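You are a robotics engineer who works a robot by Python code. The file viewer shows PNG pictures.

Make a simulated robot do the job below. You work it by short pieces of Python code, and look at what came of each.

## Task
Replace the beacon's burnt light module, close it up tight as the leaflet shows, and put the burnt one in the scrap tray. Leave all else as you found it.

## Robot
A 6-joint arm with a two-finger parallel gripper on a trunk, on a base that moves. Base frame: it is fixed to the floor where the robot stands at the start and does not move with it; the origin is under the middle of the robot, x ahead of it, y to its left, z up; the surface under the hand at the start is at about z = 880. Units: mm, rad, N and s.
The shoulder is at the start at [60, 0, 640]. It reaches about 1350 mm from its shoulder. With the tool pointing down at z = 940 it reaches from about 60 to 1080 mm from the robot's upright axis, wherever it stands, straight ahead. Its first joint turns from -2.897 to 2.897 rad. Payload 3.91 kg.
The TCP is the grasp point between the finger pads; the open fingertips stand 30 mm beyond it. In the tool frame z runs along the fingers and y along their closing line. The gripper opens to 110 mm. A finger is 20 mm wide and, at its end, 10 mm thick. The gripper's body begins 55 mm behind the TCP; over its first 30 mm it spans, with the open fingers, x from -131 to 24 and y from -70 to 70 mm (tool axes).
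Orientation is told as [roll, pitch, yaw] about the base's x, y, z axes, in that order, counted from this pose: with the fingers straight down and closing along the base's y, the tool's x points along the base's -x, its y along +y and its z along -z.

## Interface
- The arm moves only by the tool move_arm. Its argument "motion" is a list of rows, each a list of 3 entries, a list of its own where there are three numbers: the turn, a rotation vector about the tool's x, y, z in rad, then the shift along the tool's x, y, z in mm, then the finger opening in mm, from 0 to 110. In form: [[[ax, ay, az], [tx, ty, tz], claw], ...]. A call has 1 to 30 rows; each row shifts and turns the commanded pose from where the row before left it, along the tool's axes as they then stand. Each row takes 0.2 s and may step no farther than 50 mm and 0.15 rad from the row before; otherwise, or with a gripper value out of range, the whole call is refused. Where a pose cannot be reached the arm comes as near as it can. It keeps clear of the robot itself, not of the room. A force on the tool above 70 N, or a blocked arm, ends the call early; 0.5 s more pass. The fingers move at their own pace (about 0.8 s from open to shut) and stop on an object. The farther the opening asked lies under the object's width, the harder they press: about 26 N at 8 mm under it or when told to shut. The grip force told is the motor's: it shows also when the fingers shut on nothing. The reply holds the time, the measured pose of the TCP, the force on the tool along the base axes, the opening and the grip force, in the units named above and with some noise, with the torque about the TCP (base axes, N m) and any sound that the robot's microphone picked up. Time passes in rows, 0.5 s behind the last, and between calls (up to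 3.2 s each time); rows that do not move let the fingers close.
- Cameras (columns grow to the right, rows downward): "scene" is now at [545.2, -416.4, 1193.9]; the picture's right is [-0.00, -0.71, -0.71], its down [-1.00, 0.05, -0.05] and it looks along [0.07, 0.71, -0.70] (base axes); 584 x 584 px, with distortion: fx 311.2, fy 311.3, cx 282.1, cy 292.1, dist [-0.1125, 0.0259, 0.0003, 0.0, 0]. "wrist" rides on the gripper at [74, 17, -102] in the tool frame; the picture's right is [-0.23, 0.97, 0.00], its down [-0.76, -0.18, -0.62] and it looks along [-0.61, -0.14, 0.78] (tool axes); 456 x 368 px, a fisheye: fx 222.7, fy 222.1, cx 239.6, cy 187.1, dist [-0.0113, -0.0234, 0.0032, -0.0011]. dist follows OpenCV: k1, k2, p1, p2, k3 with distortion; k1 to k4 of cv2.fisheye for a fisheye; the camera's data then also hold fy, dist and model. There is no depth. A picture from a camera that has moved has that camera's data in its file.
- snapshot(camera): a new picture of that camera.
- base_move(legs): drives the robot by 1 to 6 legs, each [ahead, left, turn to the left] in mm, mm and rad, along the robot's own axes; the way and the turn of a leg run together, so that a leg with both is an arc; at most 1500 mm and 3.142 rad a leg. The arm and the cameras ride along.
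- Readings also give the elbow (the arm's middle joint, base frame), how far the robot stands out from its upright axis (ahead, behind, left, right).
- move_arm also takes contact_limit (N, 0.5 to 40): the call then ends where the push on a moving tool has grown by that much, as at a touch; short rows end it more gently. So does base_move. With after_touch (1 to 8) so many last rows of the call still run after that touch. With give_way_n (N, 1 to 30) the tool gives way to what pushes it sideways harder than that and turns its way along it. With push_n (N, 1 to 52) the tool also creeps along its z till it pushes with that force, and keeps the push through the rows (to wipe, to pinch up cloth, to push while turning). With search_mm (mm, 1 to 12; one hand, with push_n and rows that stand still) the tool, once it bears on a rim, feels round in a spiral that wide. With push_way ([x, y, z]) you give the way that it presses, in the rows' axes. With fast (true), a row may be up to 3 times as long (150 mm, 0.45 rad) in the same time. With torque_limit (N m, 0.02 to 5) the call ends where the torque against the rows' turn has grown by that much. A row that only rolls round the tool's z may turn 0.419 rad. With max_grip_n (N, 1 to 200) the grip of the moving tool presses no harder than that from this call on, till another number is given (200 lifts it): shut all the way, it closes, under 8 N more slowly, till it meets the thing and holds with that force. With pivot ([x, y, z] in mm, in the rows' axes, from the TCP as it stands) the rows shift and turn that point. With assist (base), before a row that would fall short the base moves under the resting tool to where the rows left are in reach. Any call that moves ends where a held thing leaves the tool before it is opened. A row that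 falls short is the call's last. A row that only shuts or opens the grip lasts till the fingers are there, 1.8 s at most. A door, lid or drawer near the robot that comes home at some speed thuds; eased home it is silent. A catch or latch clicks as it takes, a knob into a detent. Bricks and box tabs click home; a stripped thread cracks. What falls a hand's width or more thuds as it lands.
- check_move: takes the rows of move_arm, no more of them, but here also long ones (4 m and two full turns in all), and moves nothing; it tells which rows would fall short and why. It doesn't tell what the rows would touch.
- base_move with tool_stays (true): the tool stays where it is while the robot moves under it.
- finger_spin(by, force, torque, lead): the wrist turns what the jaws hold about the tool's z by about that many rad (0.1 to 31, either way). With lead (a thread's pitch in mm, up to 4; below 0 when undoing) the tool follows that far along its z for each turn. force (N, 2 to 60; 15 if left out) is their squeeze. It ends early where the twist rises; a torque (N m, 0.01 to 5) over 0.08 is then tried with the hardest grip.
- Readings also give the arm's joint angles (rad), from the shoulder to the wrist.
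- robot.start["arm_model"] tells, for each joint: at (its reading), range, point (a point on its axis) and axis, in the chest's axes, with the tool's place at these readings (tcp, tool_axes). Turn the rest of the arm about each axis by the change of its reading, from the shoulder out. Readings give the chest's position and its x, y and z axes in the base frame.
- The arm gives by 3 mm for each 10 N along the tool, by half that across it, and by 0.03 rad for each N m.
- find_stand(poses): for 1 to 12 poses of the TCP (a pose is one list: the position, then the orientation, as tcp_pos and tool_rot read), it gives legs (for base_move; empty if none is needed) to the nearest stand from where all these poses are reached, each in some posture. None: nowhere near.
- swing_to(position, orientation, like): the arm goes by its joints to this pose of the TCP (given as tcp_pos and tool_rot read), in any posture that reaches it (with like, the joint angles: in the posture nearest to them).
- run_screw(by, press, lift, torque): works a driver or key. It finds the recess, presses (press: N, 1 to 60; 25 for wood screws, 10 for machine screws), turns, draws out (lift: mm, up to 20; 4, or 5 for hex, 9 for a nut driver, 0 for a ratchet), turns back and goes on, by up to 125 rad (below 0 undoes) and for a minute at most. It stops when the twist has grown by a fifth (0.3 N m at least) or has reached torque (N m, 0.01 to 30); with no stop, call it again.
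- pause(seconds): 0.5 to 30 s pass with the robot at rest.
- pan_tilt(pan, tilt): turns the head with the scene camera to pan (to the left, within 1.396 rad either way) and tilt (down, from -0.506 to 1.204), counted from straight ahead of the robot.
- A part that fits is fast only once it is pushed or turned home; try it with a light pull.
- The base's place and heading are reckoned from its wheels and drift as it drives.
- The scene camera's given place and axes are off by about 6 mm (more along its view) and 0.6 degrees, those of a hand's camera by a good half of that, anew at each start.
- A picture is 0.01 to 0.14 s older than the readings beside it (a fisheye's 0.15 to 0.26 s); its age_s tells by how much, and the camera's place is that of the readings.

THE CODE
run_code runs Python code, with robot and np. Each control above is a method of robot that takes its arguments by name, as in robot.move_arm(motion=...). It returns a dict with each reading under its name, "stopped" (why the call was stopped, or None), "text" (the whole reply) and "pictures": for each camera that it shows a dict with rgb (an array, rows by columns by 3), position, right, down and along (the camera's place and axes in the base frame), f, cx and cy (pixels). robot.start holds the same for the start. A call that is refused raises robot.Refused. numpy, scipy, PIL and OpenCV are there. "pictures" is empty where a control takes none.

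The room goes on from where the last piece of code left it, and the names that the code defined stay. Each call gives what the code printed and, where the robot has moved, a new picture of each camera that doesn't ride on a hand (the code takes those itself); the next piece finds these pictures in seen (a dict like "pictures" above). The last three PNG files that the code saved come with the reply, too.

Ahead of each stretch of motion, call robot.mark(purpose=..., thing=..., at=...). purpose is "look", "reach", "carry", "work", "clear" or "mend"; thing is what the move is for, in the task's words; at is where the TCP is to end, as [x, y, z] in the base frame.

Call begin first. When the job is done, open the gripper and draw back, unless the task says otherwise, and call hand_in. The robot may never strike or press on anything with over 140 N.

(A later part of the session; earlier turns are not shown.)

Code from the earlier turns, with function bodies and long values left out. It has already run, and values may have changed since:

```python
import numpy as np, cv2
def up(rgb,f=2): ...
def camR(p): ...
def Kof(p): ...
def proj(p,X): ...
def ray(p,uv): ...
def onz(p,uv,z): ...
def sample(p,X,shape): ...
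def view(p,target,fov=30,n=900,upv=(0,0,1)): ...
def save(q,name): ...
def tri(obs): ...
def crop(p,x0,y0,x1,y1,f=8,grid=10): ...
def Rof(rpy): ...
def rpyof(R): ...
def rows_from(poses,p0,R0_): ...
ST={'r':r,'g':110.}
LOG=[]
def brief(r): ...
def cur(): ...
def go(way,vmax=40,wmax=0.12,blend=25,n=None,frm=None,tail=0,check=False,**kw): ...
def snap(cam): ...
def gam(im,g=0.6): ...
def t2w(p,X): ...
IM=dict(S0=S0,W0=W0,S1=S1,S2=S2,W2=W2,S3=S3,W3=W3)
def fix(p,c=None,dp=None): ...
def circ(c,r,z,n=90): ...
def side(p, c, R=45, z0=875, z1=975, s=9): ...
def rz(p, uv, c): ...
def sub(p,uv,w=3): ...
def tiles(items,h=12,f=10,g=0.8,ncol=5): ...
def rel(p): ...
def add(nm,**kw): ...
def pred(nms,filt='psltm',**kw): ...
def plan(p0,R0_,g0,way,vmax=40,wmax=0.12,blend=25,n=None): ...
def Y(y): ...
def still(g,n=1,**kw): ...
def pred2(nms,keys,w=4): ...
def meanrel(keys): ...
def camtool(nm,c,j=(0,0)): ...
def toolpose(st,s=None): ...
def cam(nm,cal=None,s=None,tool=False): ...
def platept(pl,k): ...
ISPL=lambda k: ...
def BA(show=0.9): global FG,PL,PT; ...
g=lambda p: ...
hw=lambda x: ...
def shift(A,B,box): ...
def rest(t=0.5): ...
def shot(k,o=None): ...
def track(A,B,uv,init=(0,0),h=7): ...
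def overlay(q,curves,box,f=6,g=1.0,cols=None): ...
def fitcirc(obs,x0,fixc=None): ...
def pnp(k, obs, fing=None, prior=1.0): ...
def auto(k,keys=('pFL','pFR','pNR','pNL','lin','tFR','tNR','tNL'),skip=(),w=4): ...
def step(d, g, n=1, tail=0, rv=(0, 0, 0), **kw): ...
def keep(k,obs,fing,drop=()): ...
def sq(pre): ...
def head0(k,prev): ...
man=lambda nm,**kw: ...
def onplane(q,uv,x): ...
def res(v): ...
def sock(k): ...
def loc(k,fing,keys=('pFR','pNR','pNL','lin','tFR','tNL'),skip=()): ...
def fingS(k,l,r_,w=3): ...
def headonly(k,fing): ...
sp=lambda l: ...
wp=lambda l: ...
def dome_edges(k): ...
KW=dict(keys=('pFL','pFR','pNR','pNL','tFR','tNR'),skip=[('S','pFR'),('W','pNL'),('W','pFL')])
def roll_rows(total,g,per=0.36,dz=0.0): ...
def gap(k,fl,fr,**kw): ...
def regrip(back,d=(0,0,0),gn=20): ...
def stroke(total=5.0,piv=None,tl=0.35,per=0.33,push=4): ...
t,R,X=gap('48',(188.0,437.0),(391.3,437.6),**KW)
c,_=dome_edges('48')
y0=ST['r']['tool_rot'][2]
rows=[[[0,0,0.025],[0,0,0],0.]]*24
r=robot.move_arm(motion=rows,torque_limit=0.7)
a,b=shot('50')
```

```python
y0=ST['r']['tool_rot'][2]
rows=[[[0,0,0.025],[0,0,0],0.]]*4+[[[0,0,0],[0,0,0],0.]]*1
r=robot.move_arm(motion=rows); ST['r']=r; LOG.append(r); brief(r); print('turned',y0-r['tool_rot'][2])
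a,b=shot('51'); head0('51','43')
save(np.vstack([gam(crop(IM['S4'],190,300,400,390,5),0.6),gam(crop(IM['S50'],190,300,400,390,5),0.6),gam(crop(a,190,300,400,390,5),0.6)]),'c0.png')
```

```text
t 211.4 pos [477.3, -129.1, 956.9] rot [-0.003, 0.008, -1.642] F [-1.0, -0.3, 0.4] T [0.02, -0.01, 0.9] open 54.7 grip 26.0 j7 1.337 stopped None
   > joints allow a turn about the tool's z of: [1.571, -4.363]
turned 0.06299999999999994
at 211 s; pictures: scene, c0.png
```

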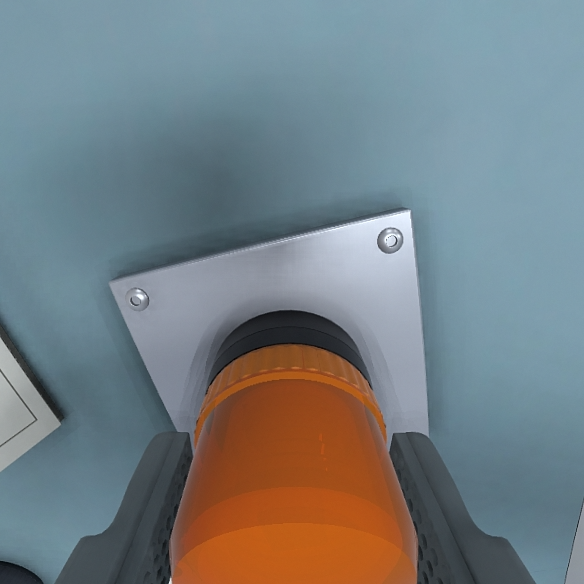

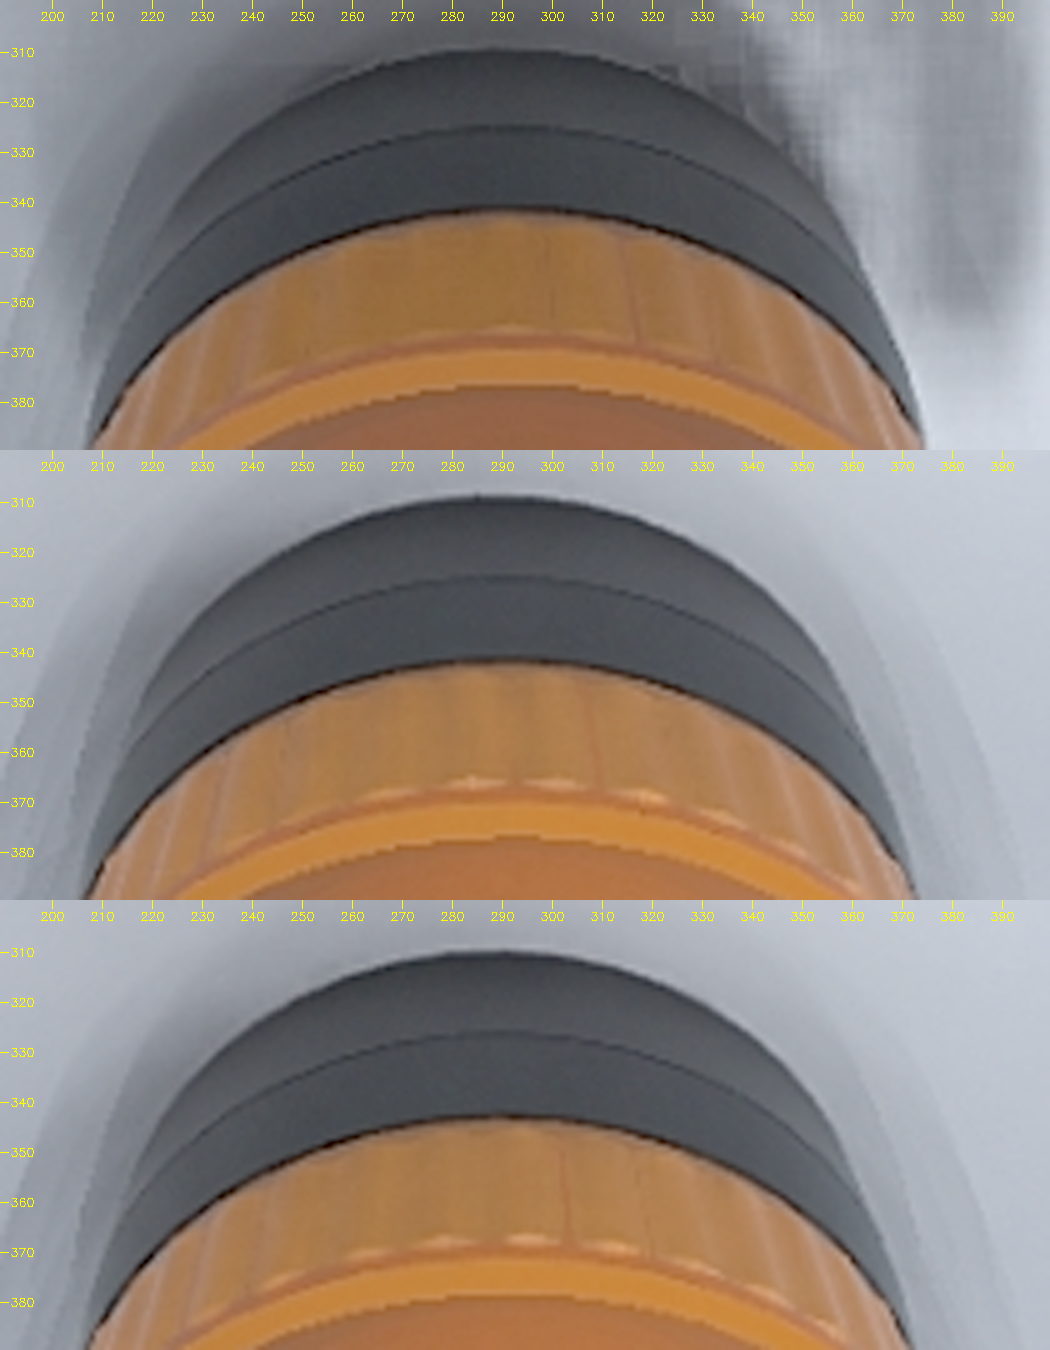

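```python
p,R=cur()
robot.mark(purpose='clear',thing='beacon dome',at=[465,-129,1090])
still(80,max_grip_n=200)
p,R=cur()
r=go([(p+[0,0,55],R,80),([465,-129,1090],R,80)],vmax=32,blend=15,tail=1)
a,b=shot('52'); head0('52','43')
up(b['rgb'],2.5).save('c1.png')
save(np.hstack([view(cam('S52'),[790,90,890],30,600)['rgb'],view(cam('S52'),[477,-128,920],40,600,upv=(0,1,0))['rgb']]),'c0.png')
```

```text
t 212.0 pos [477.3, -129.3, 956.8] rot [-0.002, 0.006, -1.664] F [0.0, 0.3, -0.4] T [-0.03, 0.0, -0.01] open 79.8 grip 0.1 j7 1.36 stopped None
   > mean force: [0.0, -0.36, -0.03]
   > joints allow a turn about the tool's z of: [1.571, -4.363]
t 213.8 pos [465.0, -128.1, 1089.4] rot [0.0, 0.008, -1.668] F [-0.7, -0.2, 0.5] T [0.01, -0.01, -0.03] open 79.8 grip 0.0 j7 1.36 stopped None
   > joints allow a turn about the tool's z of: [1.571, -4.363]
at 214 s; pictures: scene, c1.png, c0.png
```

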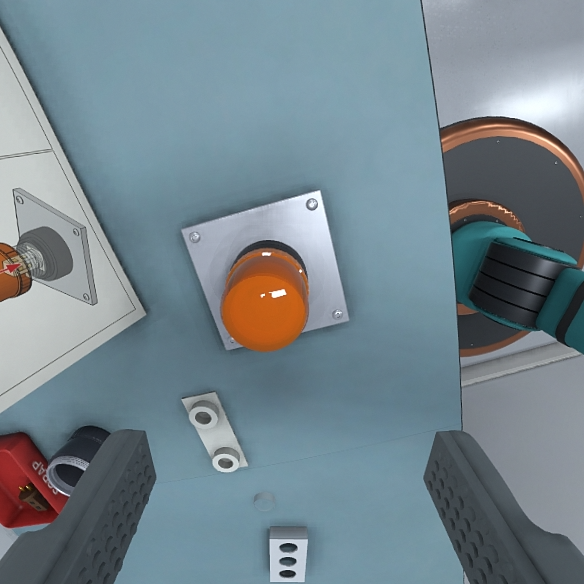

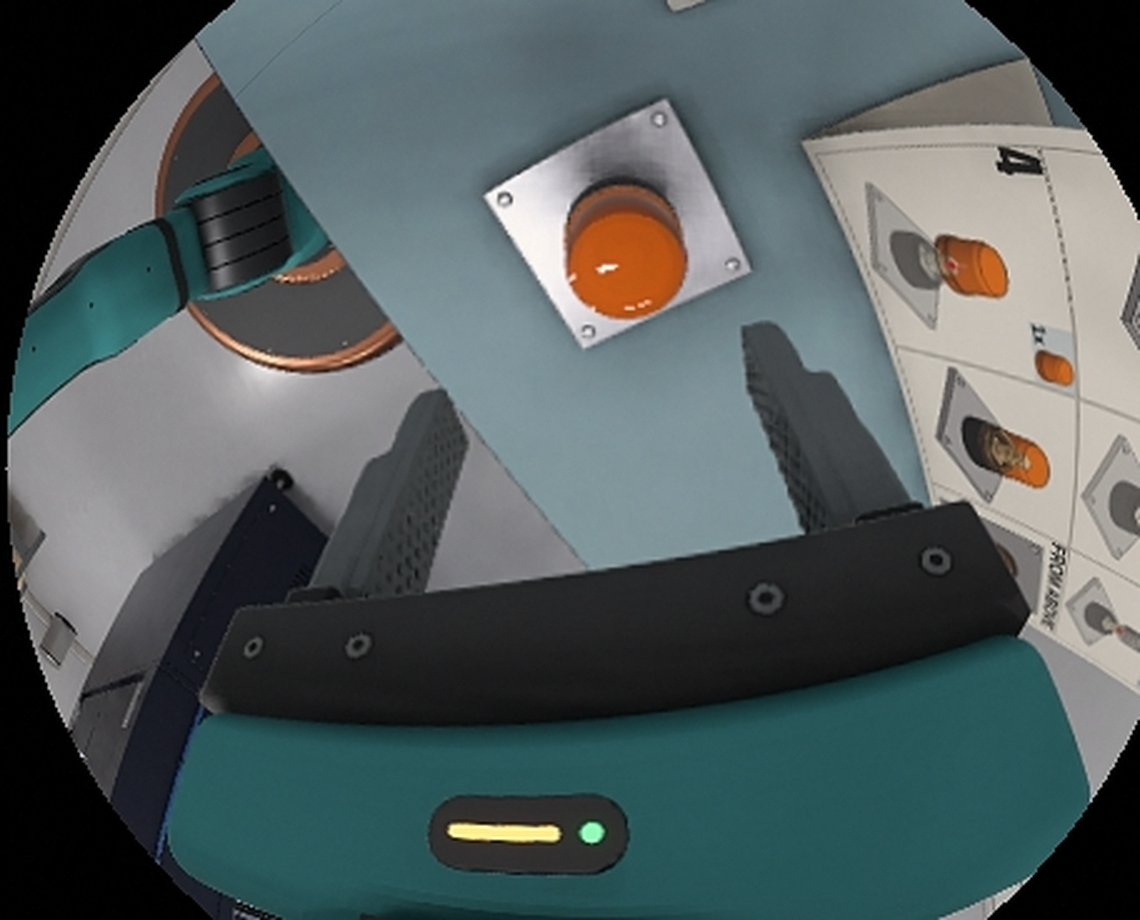

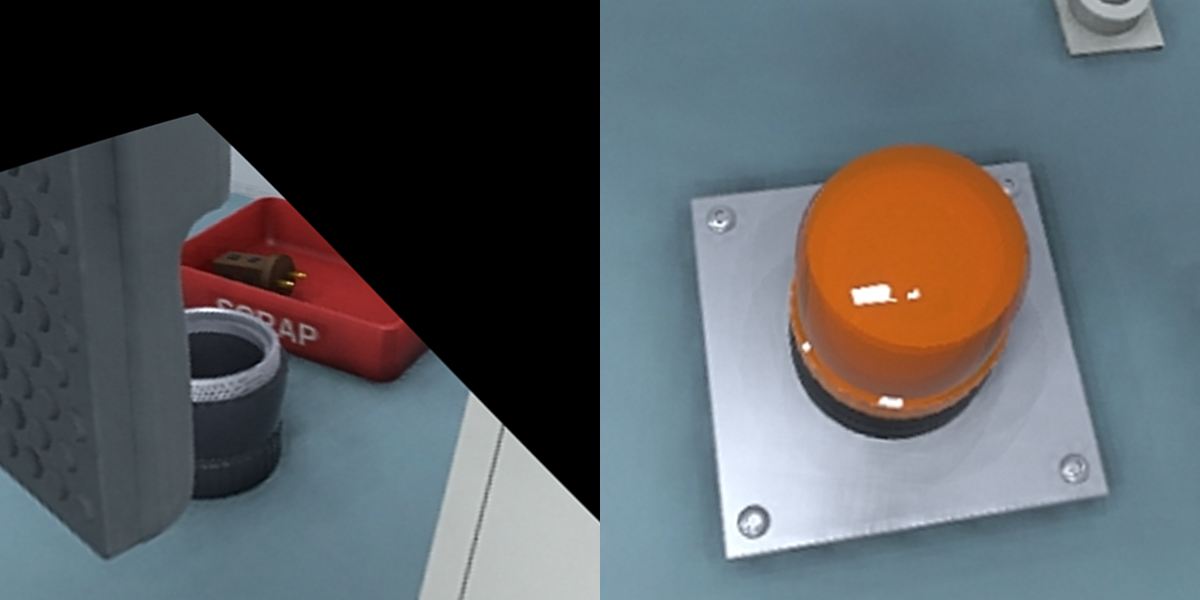

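Request:
hand_in()

```text
Handed in.
```

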